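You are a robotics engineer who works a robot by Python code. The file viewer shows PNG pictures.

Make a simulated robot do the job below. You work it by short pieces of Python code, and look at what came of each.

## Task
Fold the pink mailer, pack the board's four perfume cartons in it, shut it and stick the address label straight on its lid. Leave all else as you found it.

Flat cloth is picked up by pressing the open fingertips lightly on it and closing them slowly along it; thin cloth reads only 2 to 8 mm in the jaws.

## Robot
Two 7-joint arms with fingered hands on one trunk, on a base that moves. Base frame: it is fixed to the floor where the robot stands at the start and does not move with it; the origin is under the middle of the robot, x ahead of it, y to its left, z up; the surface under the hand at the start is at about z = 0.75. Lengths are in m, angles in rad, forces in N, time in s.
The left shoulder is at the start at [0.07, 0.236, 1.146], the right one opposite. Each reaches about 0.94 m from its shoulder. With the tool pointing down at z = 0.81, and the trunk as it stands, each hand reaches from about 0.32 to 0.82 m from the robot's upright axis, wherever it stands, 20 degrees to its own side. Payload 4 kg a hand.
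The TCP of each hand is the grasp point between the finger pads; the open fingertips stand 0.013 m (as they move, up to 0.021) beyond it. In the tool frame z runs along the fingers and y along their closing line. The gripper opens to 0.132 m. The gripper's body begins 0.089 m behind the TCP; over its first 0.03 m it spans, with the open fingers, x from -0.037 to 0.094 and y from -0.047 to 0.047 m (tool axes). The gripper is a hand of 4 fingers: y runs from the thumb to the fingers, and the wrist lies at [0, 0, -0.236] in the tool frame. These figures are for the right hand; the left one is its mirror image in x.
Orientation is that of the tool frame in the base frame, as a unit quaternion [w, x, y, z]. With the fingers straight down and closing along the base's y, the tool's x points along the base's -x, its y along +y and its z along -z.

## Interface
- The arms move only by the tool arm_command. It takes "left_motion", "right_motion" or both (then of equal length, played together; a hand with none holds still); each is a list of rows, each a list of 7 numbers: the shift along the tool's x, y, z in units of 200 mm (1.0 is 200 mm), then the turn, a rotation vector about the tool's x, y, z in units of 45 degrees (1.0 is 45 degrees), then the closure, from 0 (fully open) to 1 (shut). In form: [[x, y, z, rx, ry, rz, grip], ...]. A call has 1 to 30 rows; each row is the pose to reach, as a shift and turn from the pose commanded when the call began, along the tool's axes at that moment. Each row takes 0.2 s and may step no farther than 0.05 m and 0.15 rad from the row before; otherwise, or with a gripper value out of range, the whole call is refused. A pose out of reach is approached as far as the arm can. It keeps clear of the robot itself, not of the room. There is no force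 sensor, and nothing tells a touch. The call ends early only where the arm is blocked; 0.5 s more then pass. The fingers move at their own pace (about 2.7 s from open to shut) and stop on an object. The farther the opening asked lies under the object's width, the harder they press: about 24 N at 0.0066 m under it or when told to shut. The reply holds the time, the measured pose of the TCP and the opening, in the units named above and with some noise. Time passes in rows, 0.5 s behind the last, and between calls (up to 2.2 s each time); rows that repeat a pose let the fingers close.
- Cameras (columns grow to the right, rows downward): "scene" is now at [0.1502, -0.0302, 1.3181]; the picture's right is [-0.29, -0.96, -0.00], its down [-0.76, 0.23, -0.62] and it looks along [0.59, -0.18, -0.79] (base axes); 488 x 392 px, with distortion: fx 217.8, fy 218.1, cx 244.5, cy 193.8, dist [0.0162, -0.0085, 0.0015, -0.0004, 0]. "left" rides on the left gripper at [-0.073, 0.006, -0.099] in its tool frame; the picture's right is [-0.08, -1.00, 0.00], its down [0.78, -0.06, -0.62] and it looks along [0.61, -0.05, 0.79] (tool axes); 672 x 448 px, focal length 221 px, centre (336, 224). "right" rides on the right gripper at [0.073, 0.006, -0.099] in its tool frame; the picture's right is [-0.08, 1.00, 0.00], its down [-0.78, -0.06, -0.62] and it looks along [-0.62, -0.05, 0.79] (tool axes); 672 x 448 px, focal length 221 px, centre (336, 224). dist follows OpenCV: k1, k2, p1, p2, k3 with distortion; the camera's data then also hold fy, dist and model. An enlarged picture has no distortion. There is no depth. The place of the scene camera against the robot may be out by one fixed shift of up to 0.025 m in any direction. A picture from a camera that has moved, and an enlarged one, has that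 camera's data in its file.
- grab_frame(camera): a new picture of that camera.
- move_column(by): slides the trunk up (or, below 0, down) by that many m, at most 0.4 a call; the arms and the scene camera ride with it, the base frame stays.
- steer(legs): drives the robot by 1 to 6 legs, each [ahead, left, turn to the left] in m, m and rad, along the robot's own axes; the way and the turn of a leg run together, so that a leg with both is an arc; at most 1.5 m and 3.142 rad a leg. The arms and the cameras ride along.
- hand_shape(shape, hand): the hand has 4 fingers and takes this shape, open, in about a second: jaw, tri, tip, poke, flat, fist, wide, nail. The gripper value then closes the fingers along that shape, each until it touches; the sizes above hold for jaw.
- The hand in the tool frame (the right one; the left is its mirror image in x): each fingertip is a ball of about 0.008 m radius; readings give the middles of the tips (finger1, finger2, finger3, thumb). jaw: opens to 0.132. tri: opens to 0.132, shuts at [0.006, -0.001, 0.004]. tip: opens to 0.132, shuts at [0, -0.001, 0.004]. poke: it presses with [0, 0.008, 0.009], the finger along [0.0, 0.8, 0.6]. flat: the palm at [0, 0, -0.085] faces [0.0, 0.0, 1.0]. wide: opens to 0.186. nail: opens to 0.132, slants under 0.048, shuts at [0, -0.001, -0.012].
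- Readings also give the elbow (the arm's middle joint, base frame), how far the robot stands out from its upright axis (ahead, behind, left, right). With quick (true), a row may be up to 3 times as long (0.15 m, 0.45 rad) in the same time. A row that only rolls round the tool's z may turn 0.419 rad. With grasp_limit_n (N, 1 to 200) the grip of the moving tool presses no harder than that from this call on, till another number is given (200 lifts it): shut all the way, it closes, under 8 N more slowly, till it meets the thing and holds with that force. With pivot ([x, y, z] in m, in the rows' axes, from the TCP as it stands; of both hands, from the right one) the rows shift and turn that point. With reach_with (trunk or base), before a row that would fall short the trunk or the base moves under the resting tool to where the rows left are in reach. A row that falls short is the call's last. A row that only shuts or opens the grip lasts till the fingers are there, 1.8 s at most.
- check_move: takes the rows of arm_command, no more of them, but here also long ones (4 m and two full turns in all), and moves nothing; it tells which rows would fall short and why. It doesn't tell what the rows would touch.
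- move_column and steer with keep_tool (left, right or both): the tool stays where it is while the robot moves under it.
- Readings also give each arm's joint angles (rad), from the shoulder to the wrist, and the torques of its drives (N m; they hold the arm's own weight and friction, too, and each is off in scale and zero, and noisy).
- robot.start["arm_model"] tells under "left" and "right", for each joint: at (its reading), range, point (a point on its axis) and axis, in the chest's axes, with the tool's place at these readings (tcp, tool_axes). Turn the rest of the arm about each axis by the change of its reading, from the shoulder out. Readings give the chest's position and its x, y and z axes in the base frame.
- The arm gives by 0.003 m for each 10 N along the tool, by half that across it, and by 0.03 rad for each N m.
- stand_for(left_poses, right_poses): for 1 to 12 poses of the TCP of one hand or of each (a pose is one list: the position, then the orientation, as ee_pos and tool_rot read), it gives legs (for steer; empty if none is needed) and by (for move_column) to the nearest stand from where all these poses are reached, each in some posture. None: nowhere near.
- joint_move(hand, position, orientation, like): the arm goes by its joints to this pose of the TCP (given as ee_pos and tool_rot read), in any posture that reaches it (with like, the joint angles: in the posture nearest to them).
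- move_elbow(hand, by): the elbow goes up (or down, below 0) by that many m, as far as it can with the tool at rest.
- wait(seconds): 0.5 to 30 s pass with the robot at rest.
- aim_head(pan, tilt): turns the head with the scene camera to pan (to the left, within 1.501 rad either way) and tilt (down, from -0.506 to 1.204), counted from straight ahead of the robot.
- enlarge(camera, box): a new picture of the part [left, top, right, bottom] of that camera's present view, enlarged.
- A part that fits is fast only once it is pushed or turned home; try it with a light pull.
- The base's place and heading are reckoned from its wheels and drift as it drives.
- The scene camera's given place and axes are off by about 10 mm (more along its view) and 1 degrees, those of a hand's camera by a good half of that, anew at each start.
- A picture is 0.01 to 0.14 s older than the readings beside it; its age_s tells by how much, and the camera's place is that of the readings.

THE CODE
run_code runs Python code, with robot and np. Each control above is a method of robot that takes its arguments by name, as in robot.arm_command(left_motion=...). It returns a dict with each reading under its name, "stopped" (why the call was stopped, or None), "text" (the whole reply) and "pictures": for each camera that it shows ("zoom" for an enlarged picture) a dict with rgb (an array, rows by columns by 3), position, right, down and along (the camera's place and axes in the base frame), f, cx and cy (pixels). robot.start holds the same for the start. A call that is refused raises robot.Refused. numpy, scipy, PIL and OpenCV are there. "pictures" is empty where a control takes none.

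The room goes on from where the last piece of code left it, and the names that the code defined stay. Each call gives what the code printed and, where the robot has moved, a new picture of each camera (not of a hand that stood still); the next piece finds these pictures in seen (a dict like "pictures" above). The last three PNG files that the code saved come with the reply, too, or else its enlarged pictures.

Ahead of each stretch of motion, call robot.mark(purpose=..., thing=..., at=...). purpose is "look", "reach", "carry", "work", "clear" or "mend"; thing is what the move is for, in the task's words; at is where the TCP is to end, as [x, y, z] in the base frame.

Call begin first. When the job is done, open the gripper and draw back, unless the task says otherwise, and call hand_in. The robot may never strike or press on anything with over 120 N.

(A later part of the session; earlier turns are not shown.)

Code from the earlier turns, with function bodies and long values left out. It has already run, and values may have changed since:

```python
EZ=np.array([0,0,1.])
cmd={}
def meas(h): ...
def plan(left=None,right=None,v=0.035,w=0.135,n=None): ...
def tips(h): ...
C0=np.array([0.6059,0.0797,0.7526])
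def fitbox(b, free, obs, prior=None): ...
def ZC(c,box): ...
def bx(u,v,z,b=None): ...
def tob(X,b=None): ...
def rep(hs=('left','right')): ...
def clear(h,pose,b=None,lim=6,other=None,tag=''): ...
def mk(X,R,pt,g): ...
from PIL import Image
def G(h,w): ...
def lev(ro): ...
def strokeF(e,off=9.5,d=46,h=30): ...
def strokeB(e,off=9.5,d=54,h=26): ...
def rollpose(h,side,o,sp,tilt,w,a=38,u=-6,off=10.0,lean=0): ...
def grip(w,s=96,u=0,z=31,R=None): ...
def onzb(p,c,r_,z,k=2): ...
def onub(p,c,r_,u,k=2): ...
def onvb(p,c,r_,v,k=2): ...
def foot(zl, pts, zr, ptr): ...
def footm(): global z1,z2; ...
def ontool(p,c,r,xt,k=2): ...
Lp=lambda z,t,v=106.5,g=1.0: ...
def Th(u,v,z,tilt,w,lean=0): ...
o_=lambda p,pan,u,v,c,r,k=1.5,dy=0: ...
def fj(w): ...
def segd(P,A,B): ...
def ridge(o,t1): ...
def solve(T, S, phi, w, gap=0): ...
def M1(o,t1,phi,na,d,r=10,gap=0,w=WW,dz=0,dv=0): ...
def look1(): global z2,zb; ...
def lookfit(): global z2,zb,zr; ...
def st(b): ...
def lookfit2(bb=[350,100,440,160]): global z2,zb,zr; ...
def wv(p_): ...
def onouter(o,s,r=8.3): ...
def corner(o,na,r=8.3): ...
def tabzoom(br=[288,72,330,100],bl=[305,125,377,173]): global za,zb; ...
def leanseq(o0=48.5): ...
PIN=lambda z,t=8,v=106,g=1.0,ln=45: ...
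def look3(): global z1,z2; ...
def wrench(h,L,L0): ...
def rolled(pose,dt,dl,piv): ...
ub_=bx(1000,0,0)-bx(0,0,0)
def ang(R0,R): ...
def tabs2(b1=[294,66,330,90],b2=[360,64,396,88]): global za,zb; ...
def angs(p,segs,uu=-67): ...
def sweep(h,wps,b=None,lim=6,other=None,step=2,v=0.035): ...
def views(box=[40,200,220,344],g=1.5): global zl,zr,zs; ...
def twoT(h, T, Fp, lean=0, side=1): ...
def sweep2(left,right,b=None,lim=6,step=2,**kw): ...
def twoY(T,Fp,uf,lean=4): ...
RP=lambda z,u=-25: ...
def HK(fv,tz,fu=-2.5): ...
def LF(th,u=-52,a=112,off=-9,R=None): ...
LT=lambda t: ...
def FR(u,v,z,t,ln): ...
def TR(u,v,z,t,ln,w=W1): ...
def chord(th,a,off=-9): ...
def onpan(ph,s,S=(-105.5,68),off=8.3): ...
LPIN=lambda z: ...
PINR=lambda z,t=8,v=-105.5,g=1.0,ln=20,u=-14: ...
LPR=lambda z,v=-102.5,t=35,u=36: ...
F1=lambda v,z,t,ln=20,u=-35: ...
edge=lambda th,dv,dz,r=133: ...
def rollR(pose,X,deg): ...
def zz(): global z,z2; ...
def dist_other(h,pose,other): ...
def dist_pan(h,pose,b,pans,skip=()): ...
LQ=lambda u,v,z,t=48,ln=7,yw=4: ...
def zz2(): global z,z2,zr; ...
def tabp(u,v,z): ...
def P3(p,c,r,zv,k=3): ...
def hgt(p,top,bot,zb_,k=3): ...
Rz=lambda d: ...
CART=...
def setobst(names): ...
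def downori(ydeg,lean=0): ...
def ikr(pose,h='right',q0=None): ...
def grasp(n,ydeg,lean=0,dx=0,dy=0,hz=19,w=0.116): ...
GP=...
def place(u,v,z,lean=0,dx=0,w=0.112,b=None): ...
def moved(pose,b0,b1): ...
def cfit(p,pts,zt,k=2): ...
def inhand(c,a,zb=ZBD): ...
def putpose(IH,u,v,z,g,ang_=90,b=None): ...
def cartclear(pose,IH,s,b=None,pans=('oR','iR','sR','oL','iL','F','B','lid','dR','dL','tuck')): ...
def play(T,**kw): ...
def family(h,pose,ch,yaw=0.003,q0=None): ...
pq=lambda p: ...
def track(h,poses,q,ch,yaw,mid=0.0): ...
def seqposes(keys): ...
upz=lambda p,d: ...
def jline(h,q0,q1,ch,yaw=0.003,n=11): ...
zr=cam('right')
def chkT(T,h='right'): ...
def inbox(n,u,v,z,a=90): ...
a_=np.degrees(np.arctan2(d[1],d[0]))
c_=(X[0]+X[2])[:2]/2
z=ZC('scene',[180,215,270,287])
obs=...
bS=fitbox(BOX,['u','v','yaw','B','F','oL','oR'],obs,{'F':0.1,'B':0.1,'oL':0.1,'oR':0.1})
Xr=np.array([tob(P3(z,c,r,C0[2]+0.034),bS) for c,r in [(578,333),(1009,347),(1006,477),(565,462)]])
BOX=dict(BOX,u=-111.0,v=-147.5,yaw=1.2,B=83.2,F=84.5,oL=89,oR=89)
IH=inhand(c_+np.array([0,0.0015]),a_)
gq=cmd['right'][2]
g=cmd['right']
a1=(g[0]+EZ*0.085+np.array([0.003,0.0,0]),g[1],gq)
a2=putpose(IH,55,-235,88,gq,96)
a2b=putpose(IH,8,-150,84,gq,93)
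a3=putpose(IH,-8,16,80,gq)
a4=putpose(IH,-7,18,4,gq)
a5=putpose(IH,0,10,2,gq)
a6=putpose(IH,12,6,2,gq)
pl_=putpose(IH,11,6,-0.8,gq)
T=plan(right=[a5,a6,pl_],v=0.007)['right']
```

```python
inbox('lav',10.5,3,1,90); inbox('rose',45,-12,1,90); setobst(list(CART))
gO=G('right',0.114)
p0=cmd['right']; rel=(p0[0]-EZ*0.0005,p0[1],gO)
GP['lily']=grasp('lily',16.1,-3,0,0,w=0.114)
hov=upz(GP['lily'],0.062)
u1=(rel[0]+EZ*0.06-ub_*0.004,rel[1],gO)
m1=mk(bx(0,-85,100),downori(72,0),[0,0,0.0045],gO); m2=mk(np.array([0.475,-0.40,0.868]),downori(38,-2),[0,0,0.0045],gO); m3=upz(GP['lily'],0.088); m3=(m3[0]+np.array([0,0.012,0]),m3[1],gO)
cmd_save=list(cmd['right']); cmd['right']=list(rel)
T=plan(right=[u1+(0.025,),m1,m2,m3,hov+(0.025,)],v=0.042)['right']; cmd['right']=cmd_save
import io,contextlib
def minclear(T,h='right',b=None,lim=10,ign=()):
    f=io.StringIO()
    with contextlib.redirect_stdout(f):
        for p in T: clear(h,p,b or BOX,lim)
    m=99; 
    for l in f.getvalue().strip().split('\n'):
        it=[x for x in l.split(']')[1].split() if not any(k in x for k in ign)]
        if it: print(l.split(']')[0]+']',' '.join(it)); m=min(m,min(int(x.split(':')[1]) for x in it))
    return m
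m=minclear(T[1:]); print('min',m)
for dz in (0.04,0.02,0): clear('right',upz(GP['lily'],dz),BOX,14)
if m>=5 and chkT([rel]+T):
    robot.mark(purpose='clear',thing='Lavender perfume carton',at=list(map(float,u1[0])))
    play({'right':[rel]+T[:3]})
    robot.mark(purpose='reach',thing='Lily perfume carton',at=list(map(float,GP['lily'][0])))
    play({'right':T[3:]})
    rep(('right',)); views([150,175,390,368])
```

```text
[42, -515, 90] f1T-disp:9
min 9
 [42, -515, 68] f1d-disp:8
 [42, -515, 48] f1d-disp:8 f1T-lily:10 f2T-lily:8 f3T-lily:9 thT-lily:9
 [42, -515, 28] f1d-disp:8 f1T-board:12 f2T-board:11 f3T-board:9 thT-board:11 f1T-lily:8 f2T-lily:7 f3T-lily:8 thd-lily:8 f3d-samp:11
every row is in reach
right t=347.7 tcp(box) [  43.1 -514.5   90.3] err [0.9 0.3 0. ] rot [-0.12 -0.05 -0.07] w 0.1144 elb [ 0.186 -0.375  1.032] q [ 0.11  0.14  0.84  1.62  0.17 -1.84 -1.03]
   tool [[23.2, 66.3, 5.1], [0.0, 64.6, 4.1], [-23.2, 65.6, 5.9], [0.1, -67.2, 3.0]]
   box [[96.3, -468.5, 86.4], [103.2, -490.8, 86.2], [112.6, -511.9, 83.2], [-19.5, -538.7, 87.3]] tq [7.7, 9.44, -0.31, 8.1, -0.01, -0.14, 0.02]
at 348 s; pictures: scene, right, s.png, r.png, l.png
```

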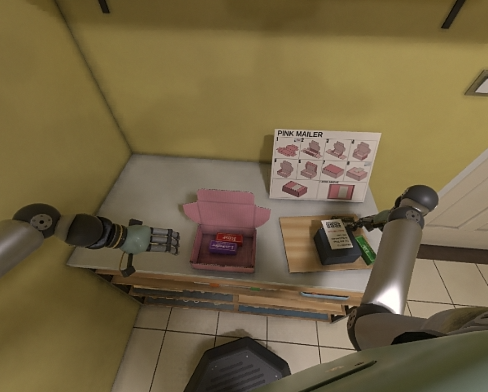

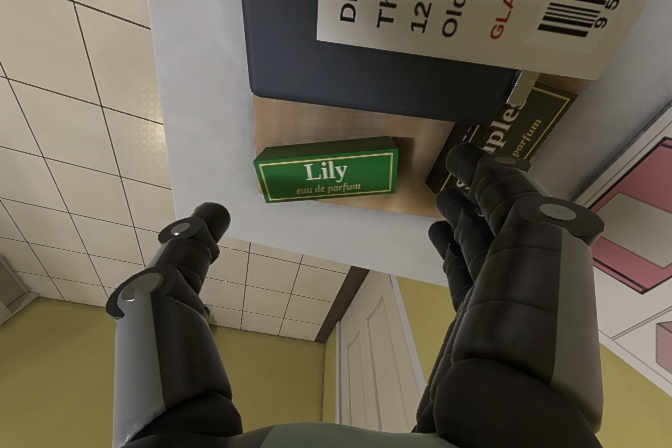

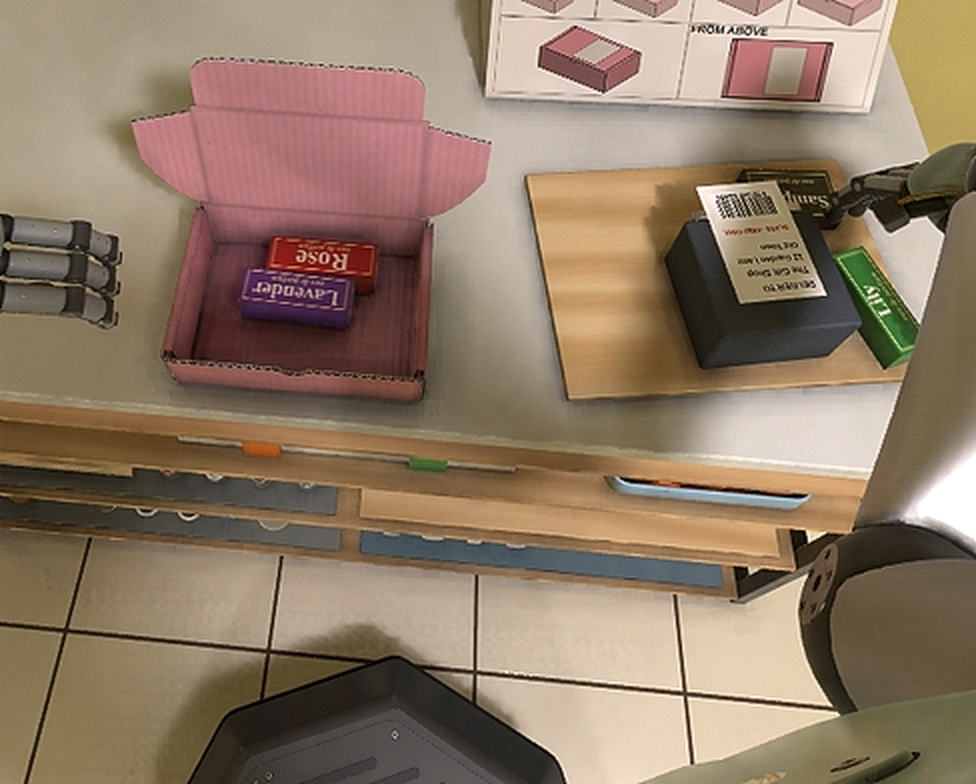

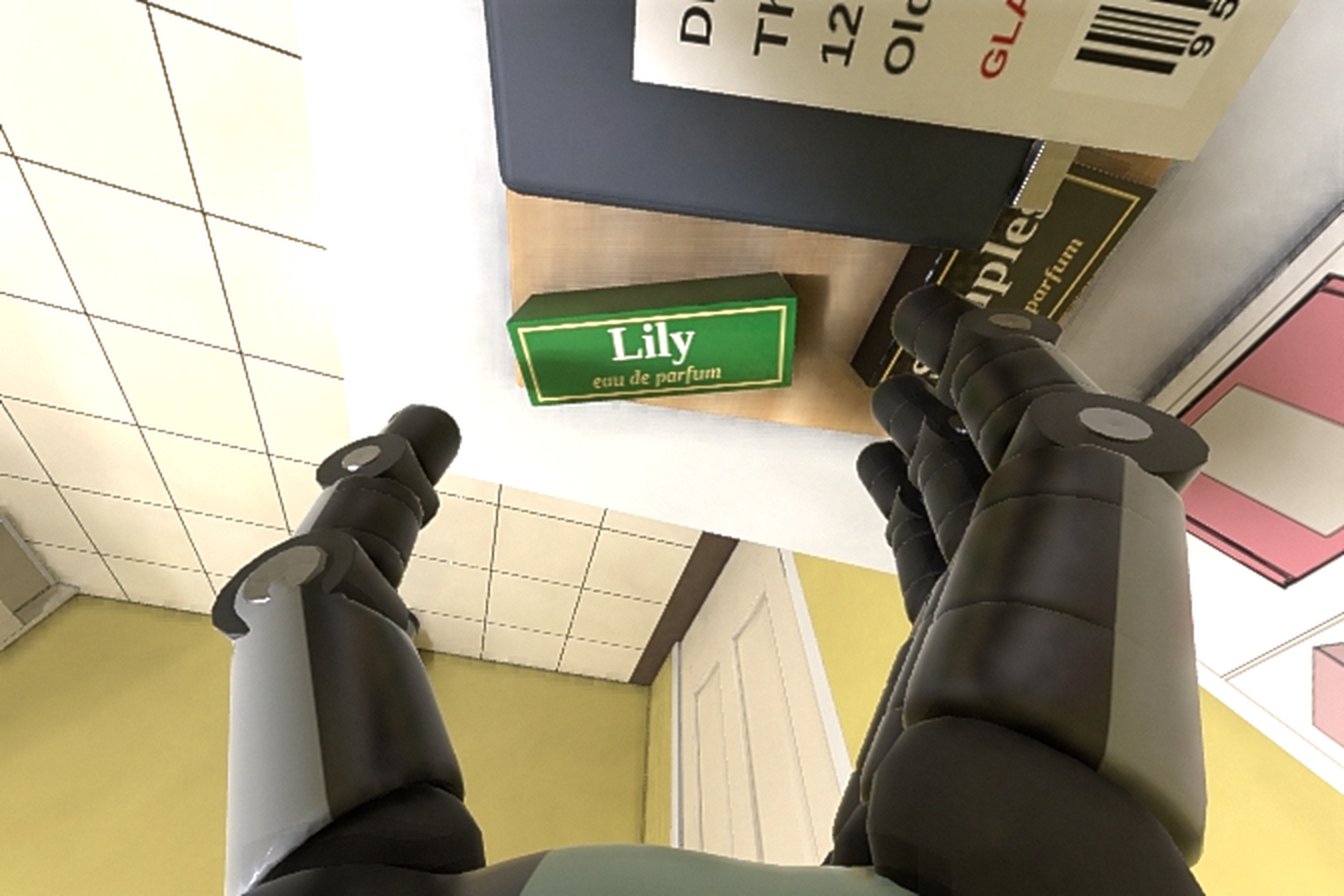

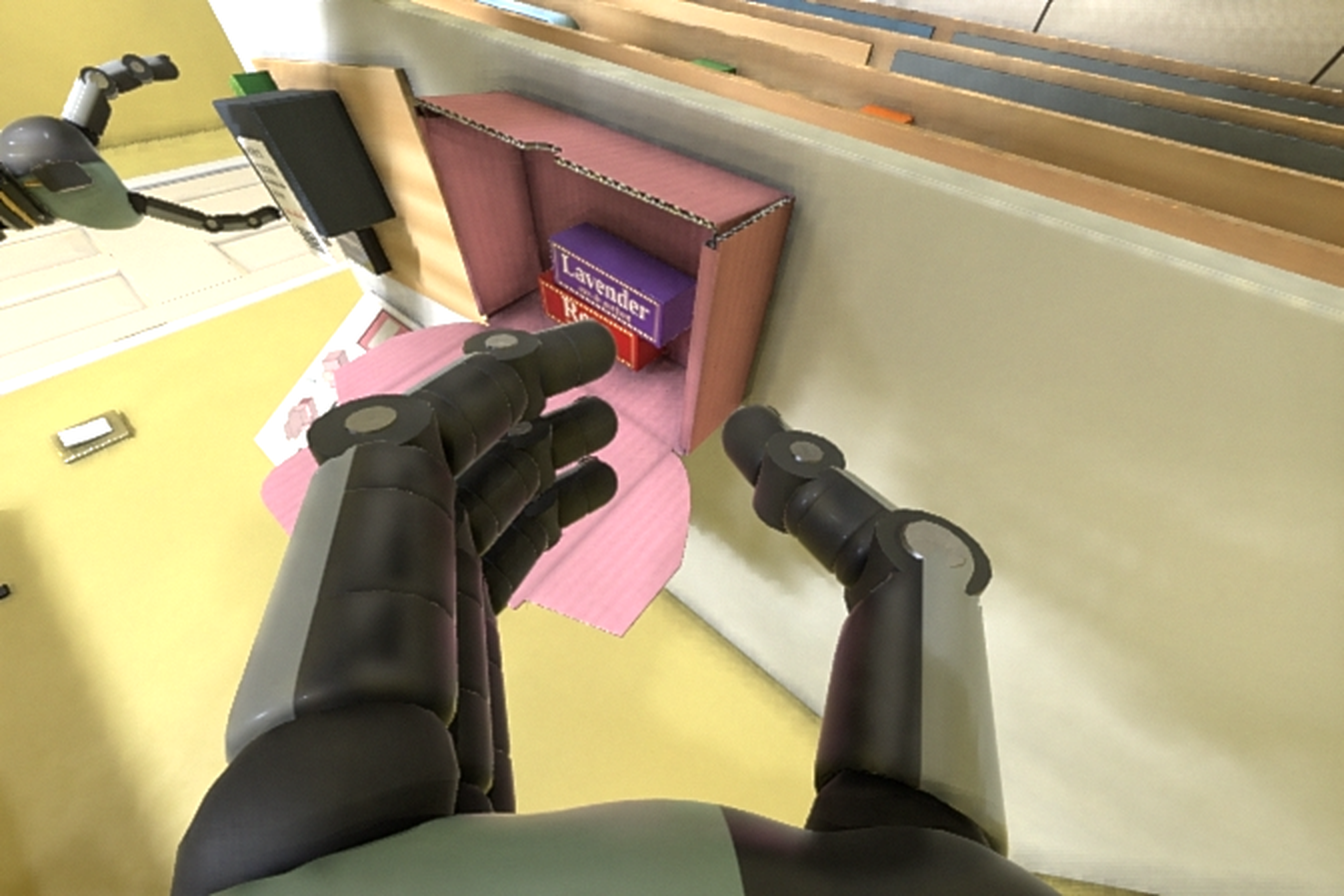

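```python
c_,a_=cfit(zr,[(507,322),(797,293),(792,386),(531,405)],0.7904)
print('disp',P3(zr,503,190,0.833,2),P3(zr,978,249,0.833,2),'label',P3(zr,633,80,0.8335,2),P3(zr,1192,159,0.8335,2))
print('tips',np.round(tips('right'),4))
z=ZC('scene',[180,215,270,287]); Image.fromarray(np.clip(z['rgb']*1.6,0,255).astype(np.uint8)).resize((1464,1176),Image.LANCZOS).save('z.png')
```

```text
[[0.4162, -0.5709], [0.5131, -0.5413], [0.5237, -0.5751], [0.425, -0.6035]] c [ 0.4695 -0.5727] ang 16.5 size 0.102 0.0346
disp [ 0.42914981 -0.5232389   0.833     ] [ 0.53678117 -0.51399995  0.833     ] label [ 0.45422902 -0.49960065  0.8335    ] [ 0.56957395 -0.48975133  0.8335    ]
tips [[ 0.5313 -0.5297  0.839 ]
 [ 0.536  -0.5525  0.8388]
 [ 0.5434 -0.5744  0.8358]
 [ 0.4093 -0.5888  0.8399]]
at 348 s; pictures: z.png
```

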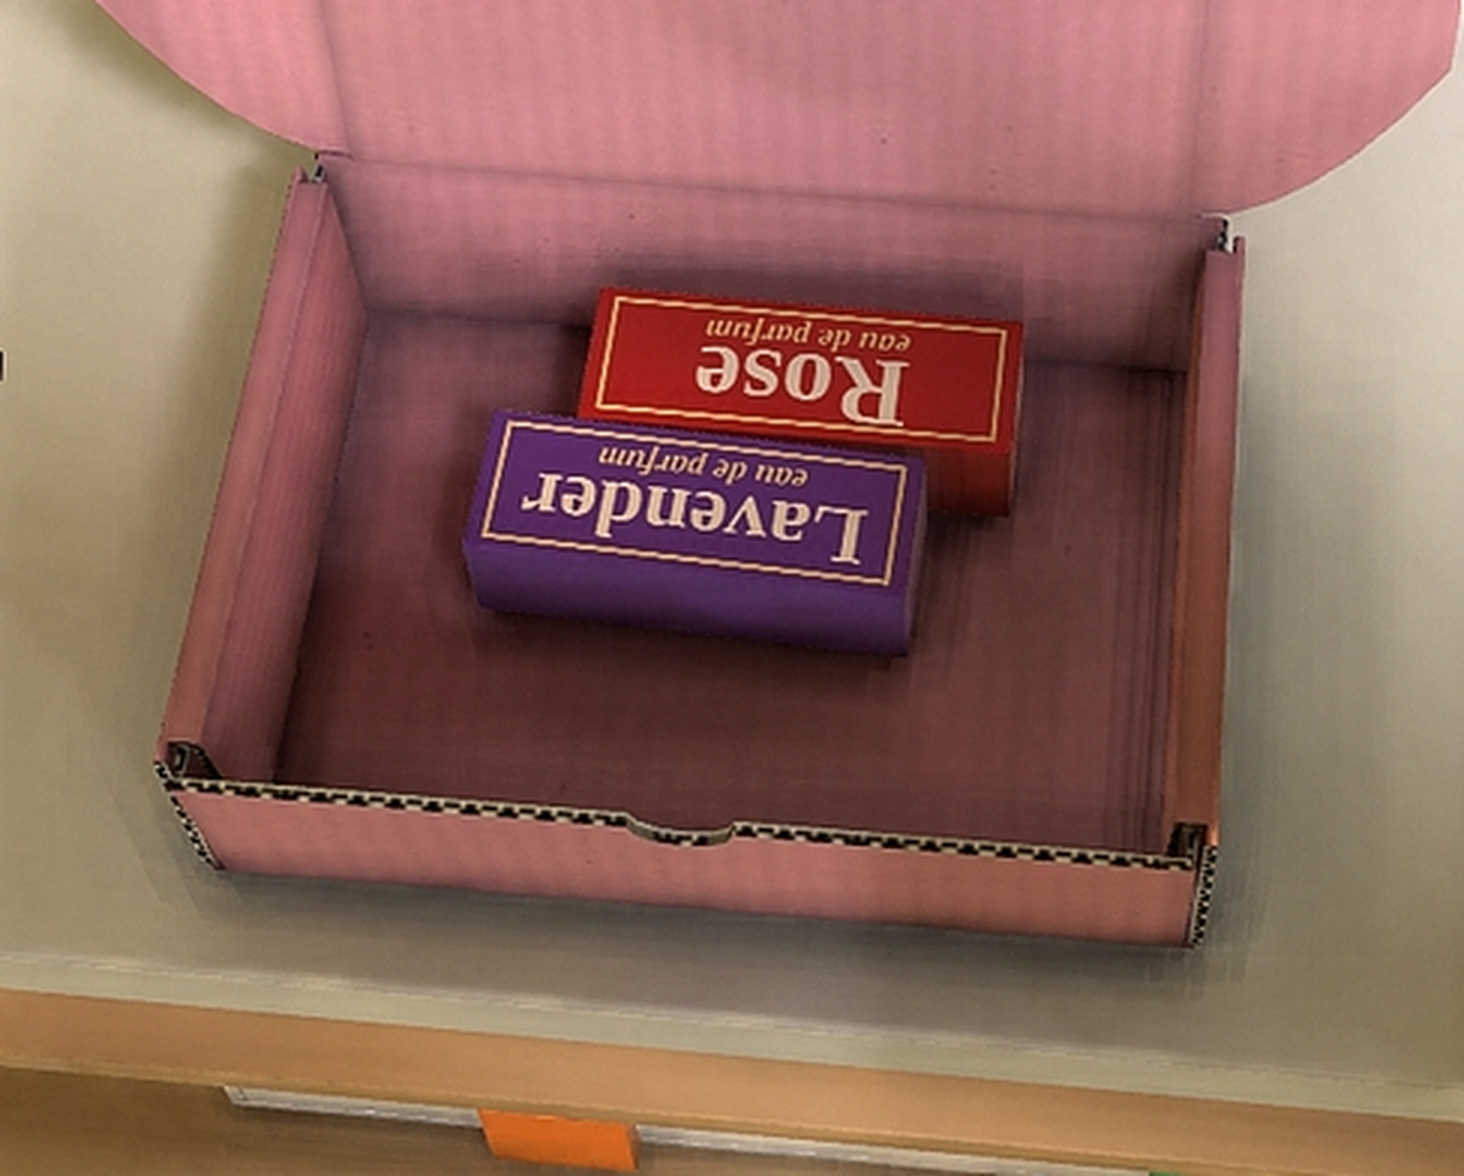

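```python
for n,pts in (('lav',[(496,410),(927,456),(909,591),(462,540)]),('rose',[(601,288),(1023,322),(1014,450),(578,415)])):
    Xr=np.array([tob(P3(z,c,r,C0[2]+0.034),bS) for c,r in pts]); d=Xr[0]-Xr[1]+Xr[3]-Xr[2]; a=np.degrees(np.arctan2(d[1],d[0])); print(n,np.round(Xr[:,:2],1).tolist(),Xr.mean(0).round(1),round(a,1)); inbox(n,*Xr.mean(0)[:2],1,a)
CART['lily'].update(c=np.array([0.472,-0.571]),a=16.3); setobst(list(CART))
g=GP['lily']=grasp('lily',16.3,-3,0,0,w=0.114)
robot.mark(purpose='reach',thing='Lily perfume carton',at=list(map(float,g[0])))
T=plan(right=[g],v=0.02)['right']
play({'right':T})
e=meas('right')[0]-g[0]; print(e)
if e[2]<0.004:
    play({'right':[(g[0],g[1],G('right',0.088))]},grasp_limit_n=20)
rep(('right',)); views([150,175,390,368])
```

```text
lav [[28.8, 58.7], [25.4, -40.8], [-7.2, -40.0], [-3.3, 60.9]] [10.9  9.7 34. ] 87.9
rose [[61.8, 39.5], [61.0, -60.0], [28.5, -60.5], [29.1, 39.8]] [ 45.1 -10.3  34. ] 89.6
[-0.0002661   0.00122605  0.00140617]
right t=350.6 tcp(box) [  40.6 -514.4   29.8] err [-0.7  1.   1.5] rot [-0.09 -0.2  -0.36] w 0.0855 elb [ 0.184 -0.366  1.03 ] q [ 0.12  0.11  0.87  1.47  0.16 -1.67 -1.05]
   tool [[23.4, 43.5, 4.4], [0.1, 56.5, 3.9], [-22.1, 48.0, 5.3], [0.2, -54.7, 4.5]]
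   box [[72.6, -476.7, 26.7], [93.2, -493.7, 26.1], [93.3, -517.3, 23.5], [-10.5, -533.9, 25.2]] tq [8.79, 9.0, -0.31, 8.28, -0.2, -0.02, -0.1]
at 351 s; pictures: scene, right, s.png, r.png, l.png
```

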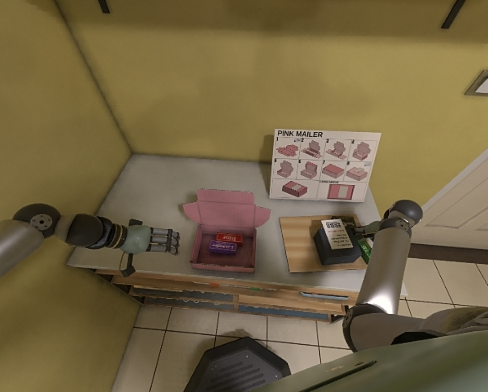

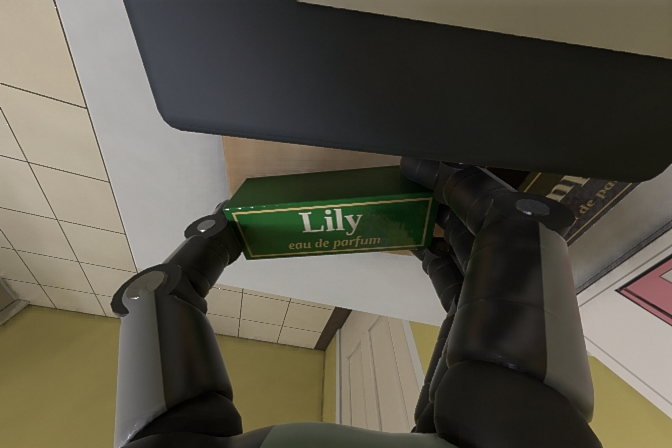

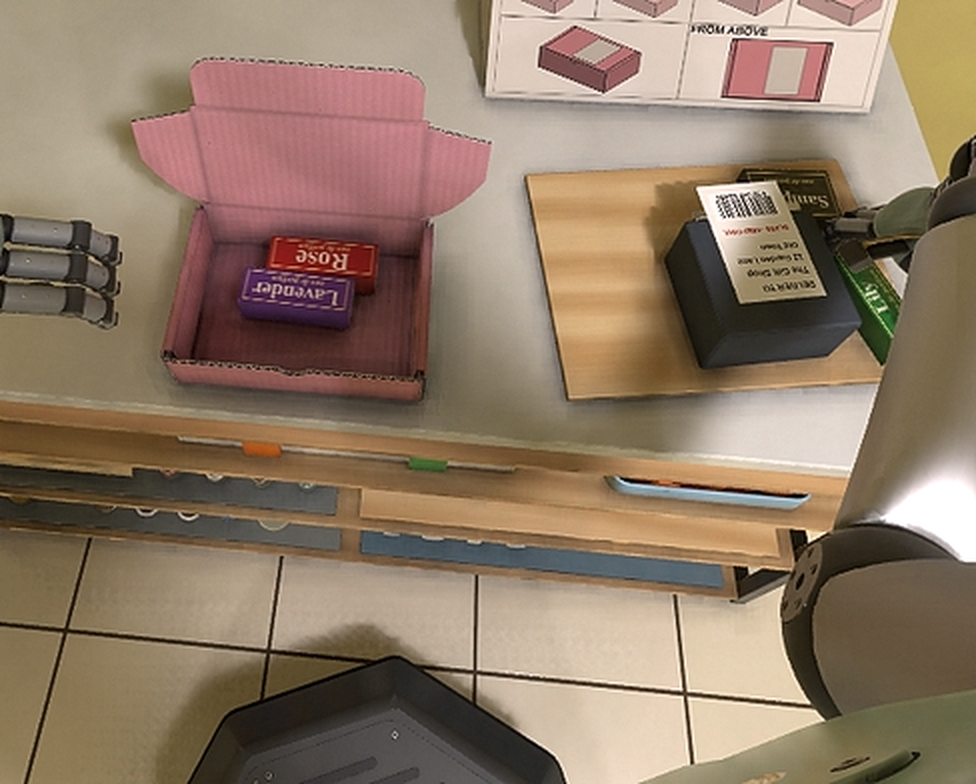

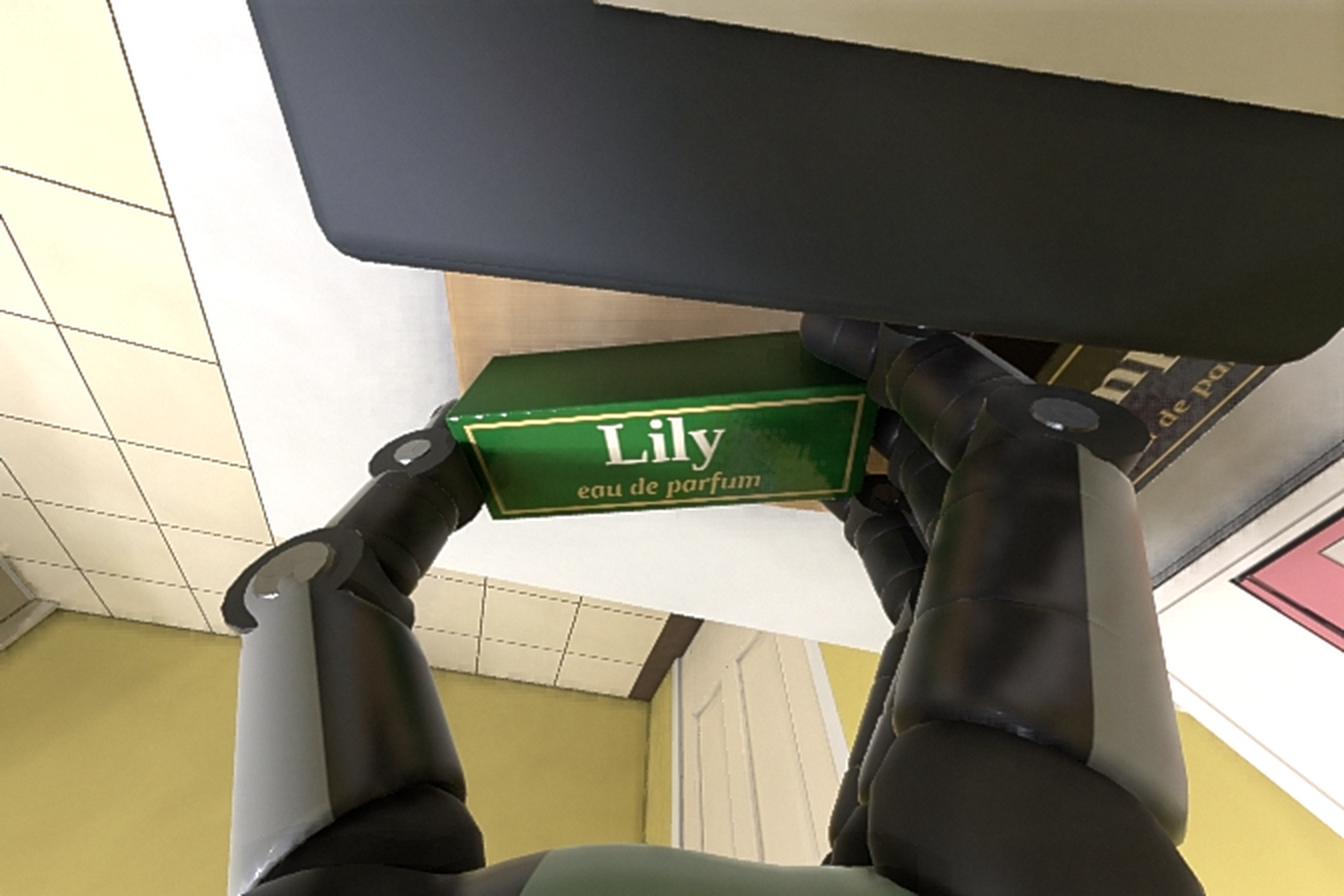

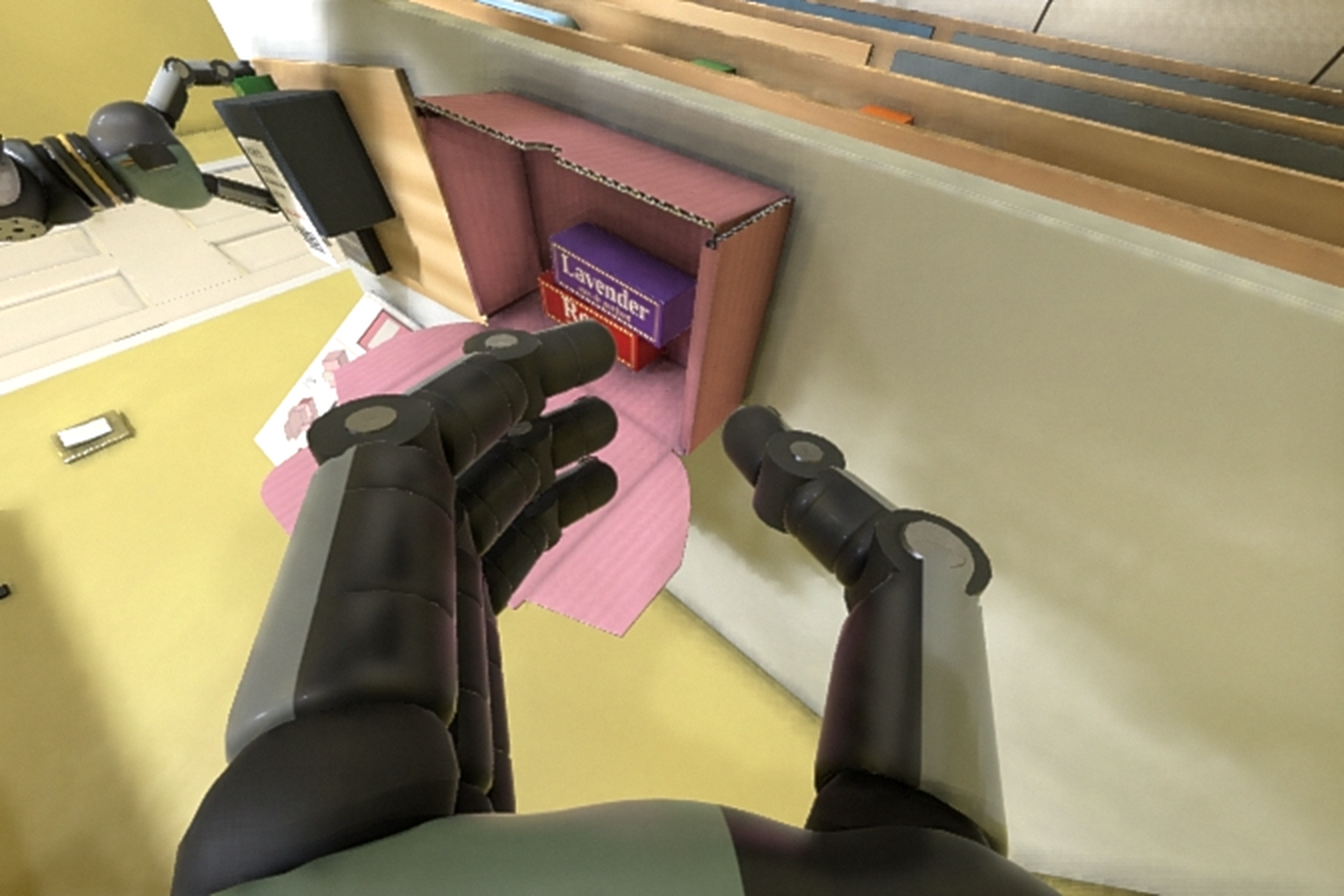

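```python
c_,a_=cfit(zr,[(447,415),(879,380),(860,495),(492,519)],0.7904)
setobst(['rose','lav','samp'])
IH=inhand(c_,a_); IH=(IH[0]+np.array([0.0012,-0.001,0]),IH[1]); print(np.round(IH[0]*1000,1)); gq=cmd['right'][2]; g=cmd['right']
a1=(g[0]+EZ*0.094+np.array([0.0,-0.004,0]),g[1],gq)
a2=putpose(IH,15,-380,100,gq,48); a2b=putpose(IH,-15,-170,88,gq,80); a3=putpose(IH,-26,18,80,gq); a4=putpose(IH,-28,21,36,gq)
T=plan(right=[a1+(0.028,),a2,a2b,a3,a4+(0.022,)],v=0.042)['right']
cc=[cartclear(p,IH,CART['lily']['s']) for p in T]; print(cc)
m=minclear(T); print('min',m)
if m>=3 and min(cc)[0]>4 and chkT(T):
    robot.mark(purpose='carry',thing='Lily perfume carton',at=list(map(float,putpose(IH,-22,12,1,gq)[0])))
    play({'right':T})
    rep(('right',)); views([150,175,390,368])
```

```text
[[0.4186, -0.5706], [0.515, -0.5417], [0.5257, -0.5745], [0.4279, -0.6037]] c [ 0.4718 -0.5726] ang 16.6 size 0.1014 0.0344
[-2.5 -1.5 24.8]
[(27.1, 'disp'), (28.3, 'disp'), (29.4, 'disp'), (34.2, 'disp'), (17.3, 'label'), (16.9, 'label'), (17.7, 'label'), (17.0, 'label'), (16.2, 'disp'), (21.9, 'disp'), (57.0, 'disp'), (46.5, 'oR'), (23.4, 'oR'), (21.6, 'iR'), (20.0, 'iR'), (22.2, 'iR'), (37.0, 'F'), (31.7, 'F'), (13.2, 'lav'), (4.9, 'lav')]
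[41, -516, 42] f1d-disp:10
min 10
every row is in reach
right t=355.6 tcp(box) [-28.2  23.5  61.6] err [1.  1.1 0.7] rot [ 0.03  0.15 -0.16] w 0.0877 elb [ 0.177 -0.247  1.032] q [ 0.15 -0.12 -0.34  1.53 -0.16 -1.75 -0.69]
   tool [[23.2, 46.3, 6.7], [-0.3, 56.4, 4.9], [-22.1, 47.8, 5.0], [-0.5, -57.9, 4.3]]
   box [[-51.0, 70.2, 56.3], [-27.3, 79.9, 56.9], [-5.6, 71.0, 55.6], [-28.8, -34.4, 57.1]] tq [11.68, -5.42, -0.87, 8.29, -0.16, -0.09, -0.1]
at 356 s; pictures: scene, right, s.png, r.png, l.png
```

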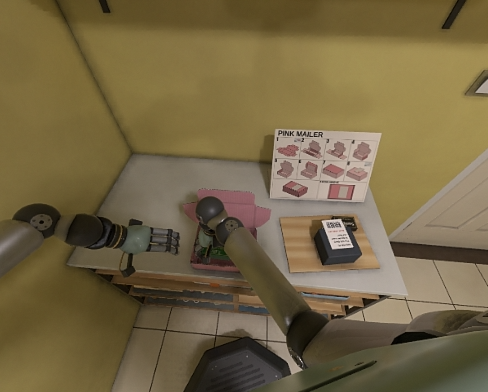

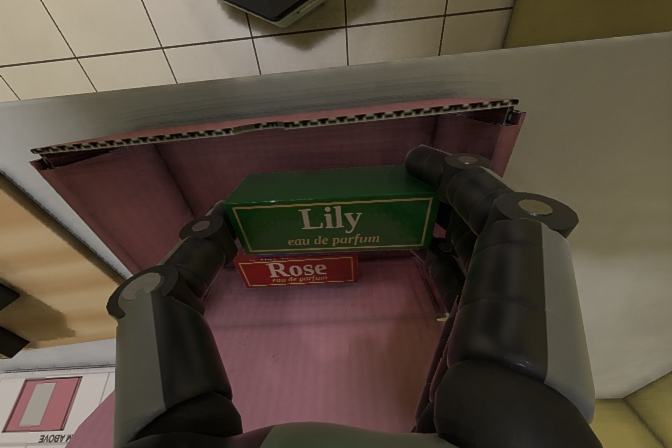

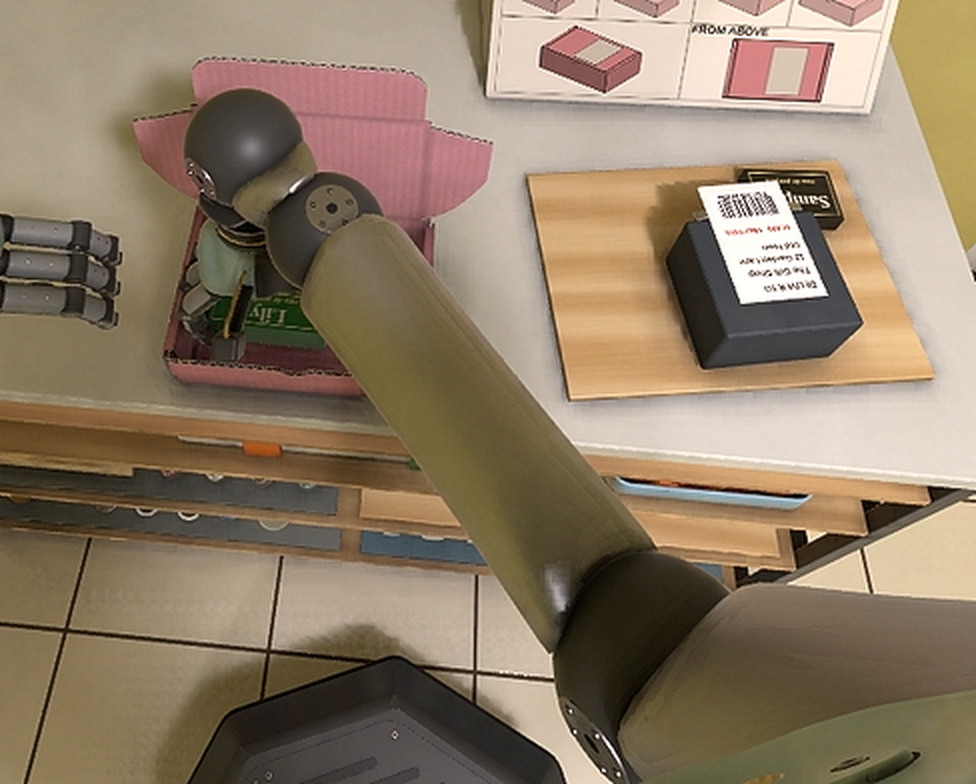

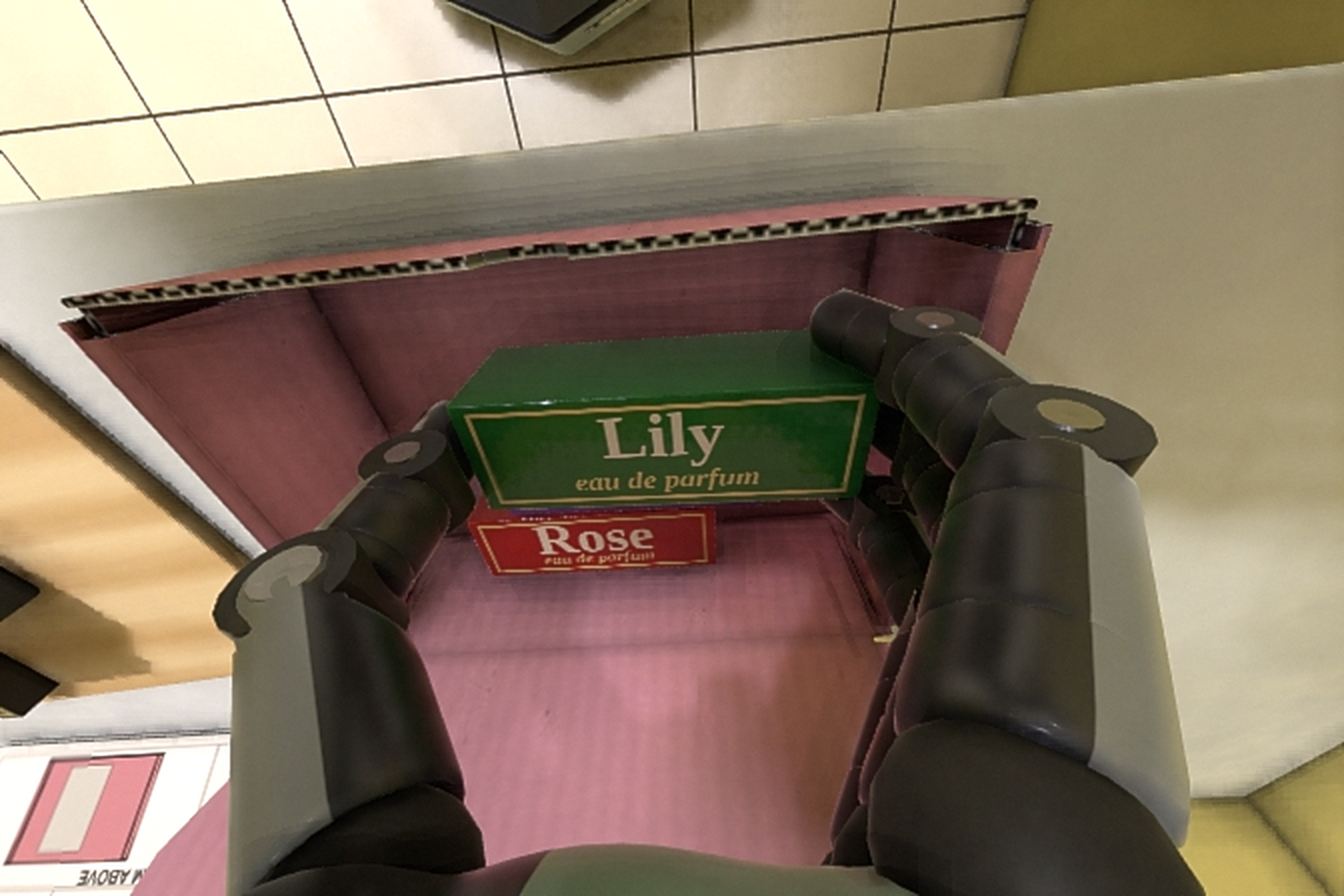

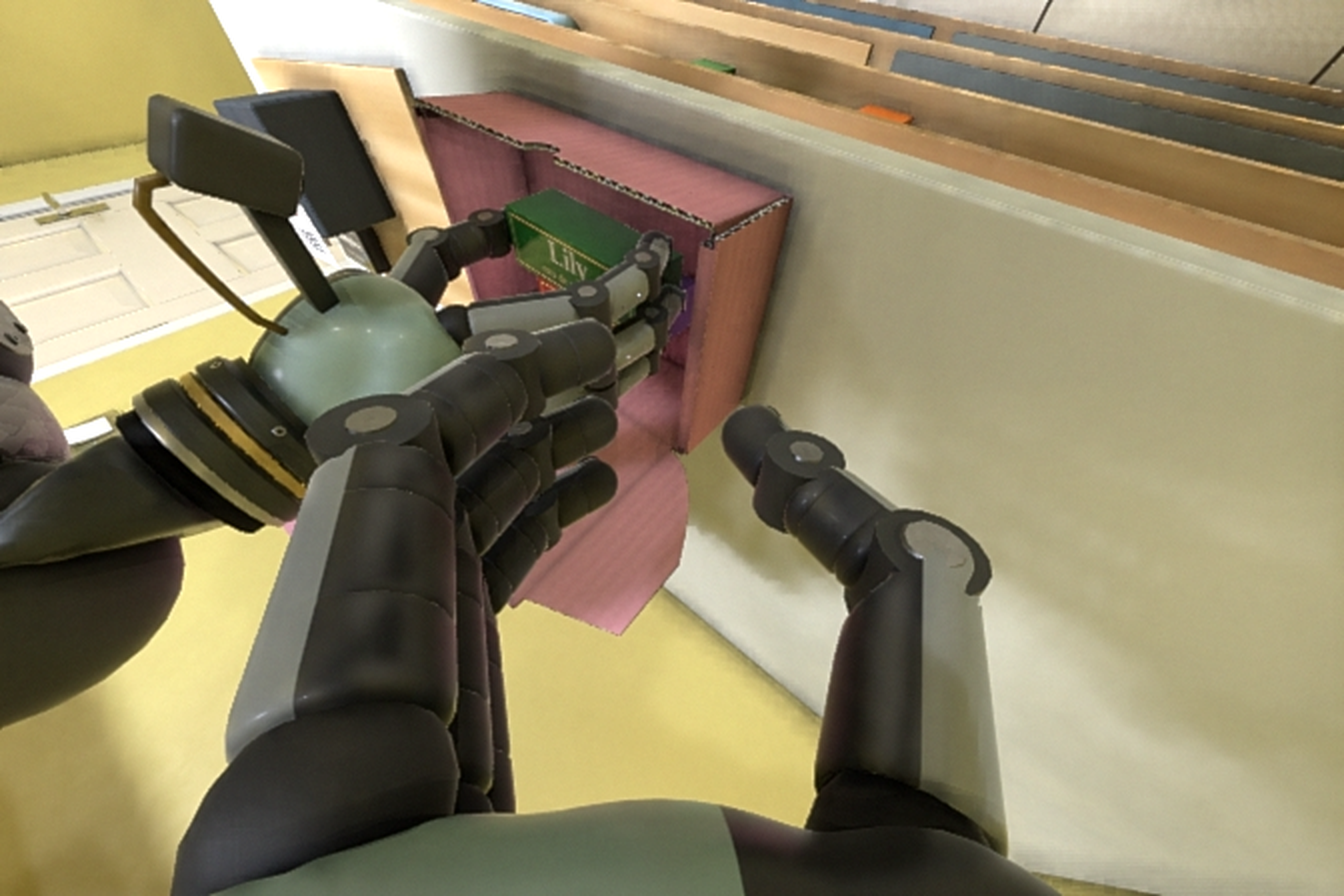

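```python
a5=putpose(IH,-31,22.5,24,gq); a6=putpose(IH,-31,22.5,2.5,gq); a7=putpose(IH,-21,8,2,gq); pl_=putpose(IH,-21.5,8,-0.8,gq)
T=plan(right=[a5,a6+(0.012,),a7,pl_],v=0.008)['right']
if chkT(T):
    robot.mark(purpose='carry',thing='Lily perfume carton',at=list(map(float,pl_[0])))
    play({'right':T})
    rep(('right',)); views([150,175,390,368])
```

```text
every row is in reach
right t=357.4 tcp(box) [-22.7  10.1  23.7] err [ 0.   0.7 -0.4] rot [ 0.03  0.15 -0.16] w 0.0877 elb [ 0.175 -0.256  1.027] q [ 0.14 -0.1  -0.32  1.45 -0.17 -1.66 -0.7 ]
   tool [[23.2, 46.3, 6.7], [-0.3, 56.4, 4.9], [-22.1, 47.8, 5.0], [-0.5, -57.9, 4.3]]
   box [[-45.5, 56.7, 18.4], [-21.8, 66.5, 19.0], [-0.1, 57.5, 17.7], [-23.3, -47.8, 19.2]] tq [11.41, -4.39, -0.77, 8.38, -0.13, -0.07, -0.02]
at 357 s; pictures: scene, right, s.png, r.png, l.png
```

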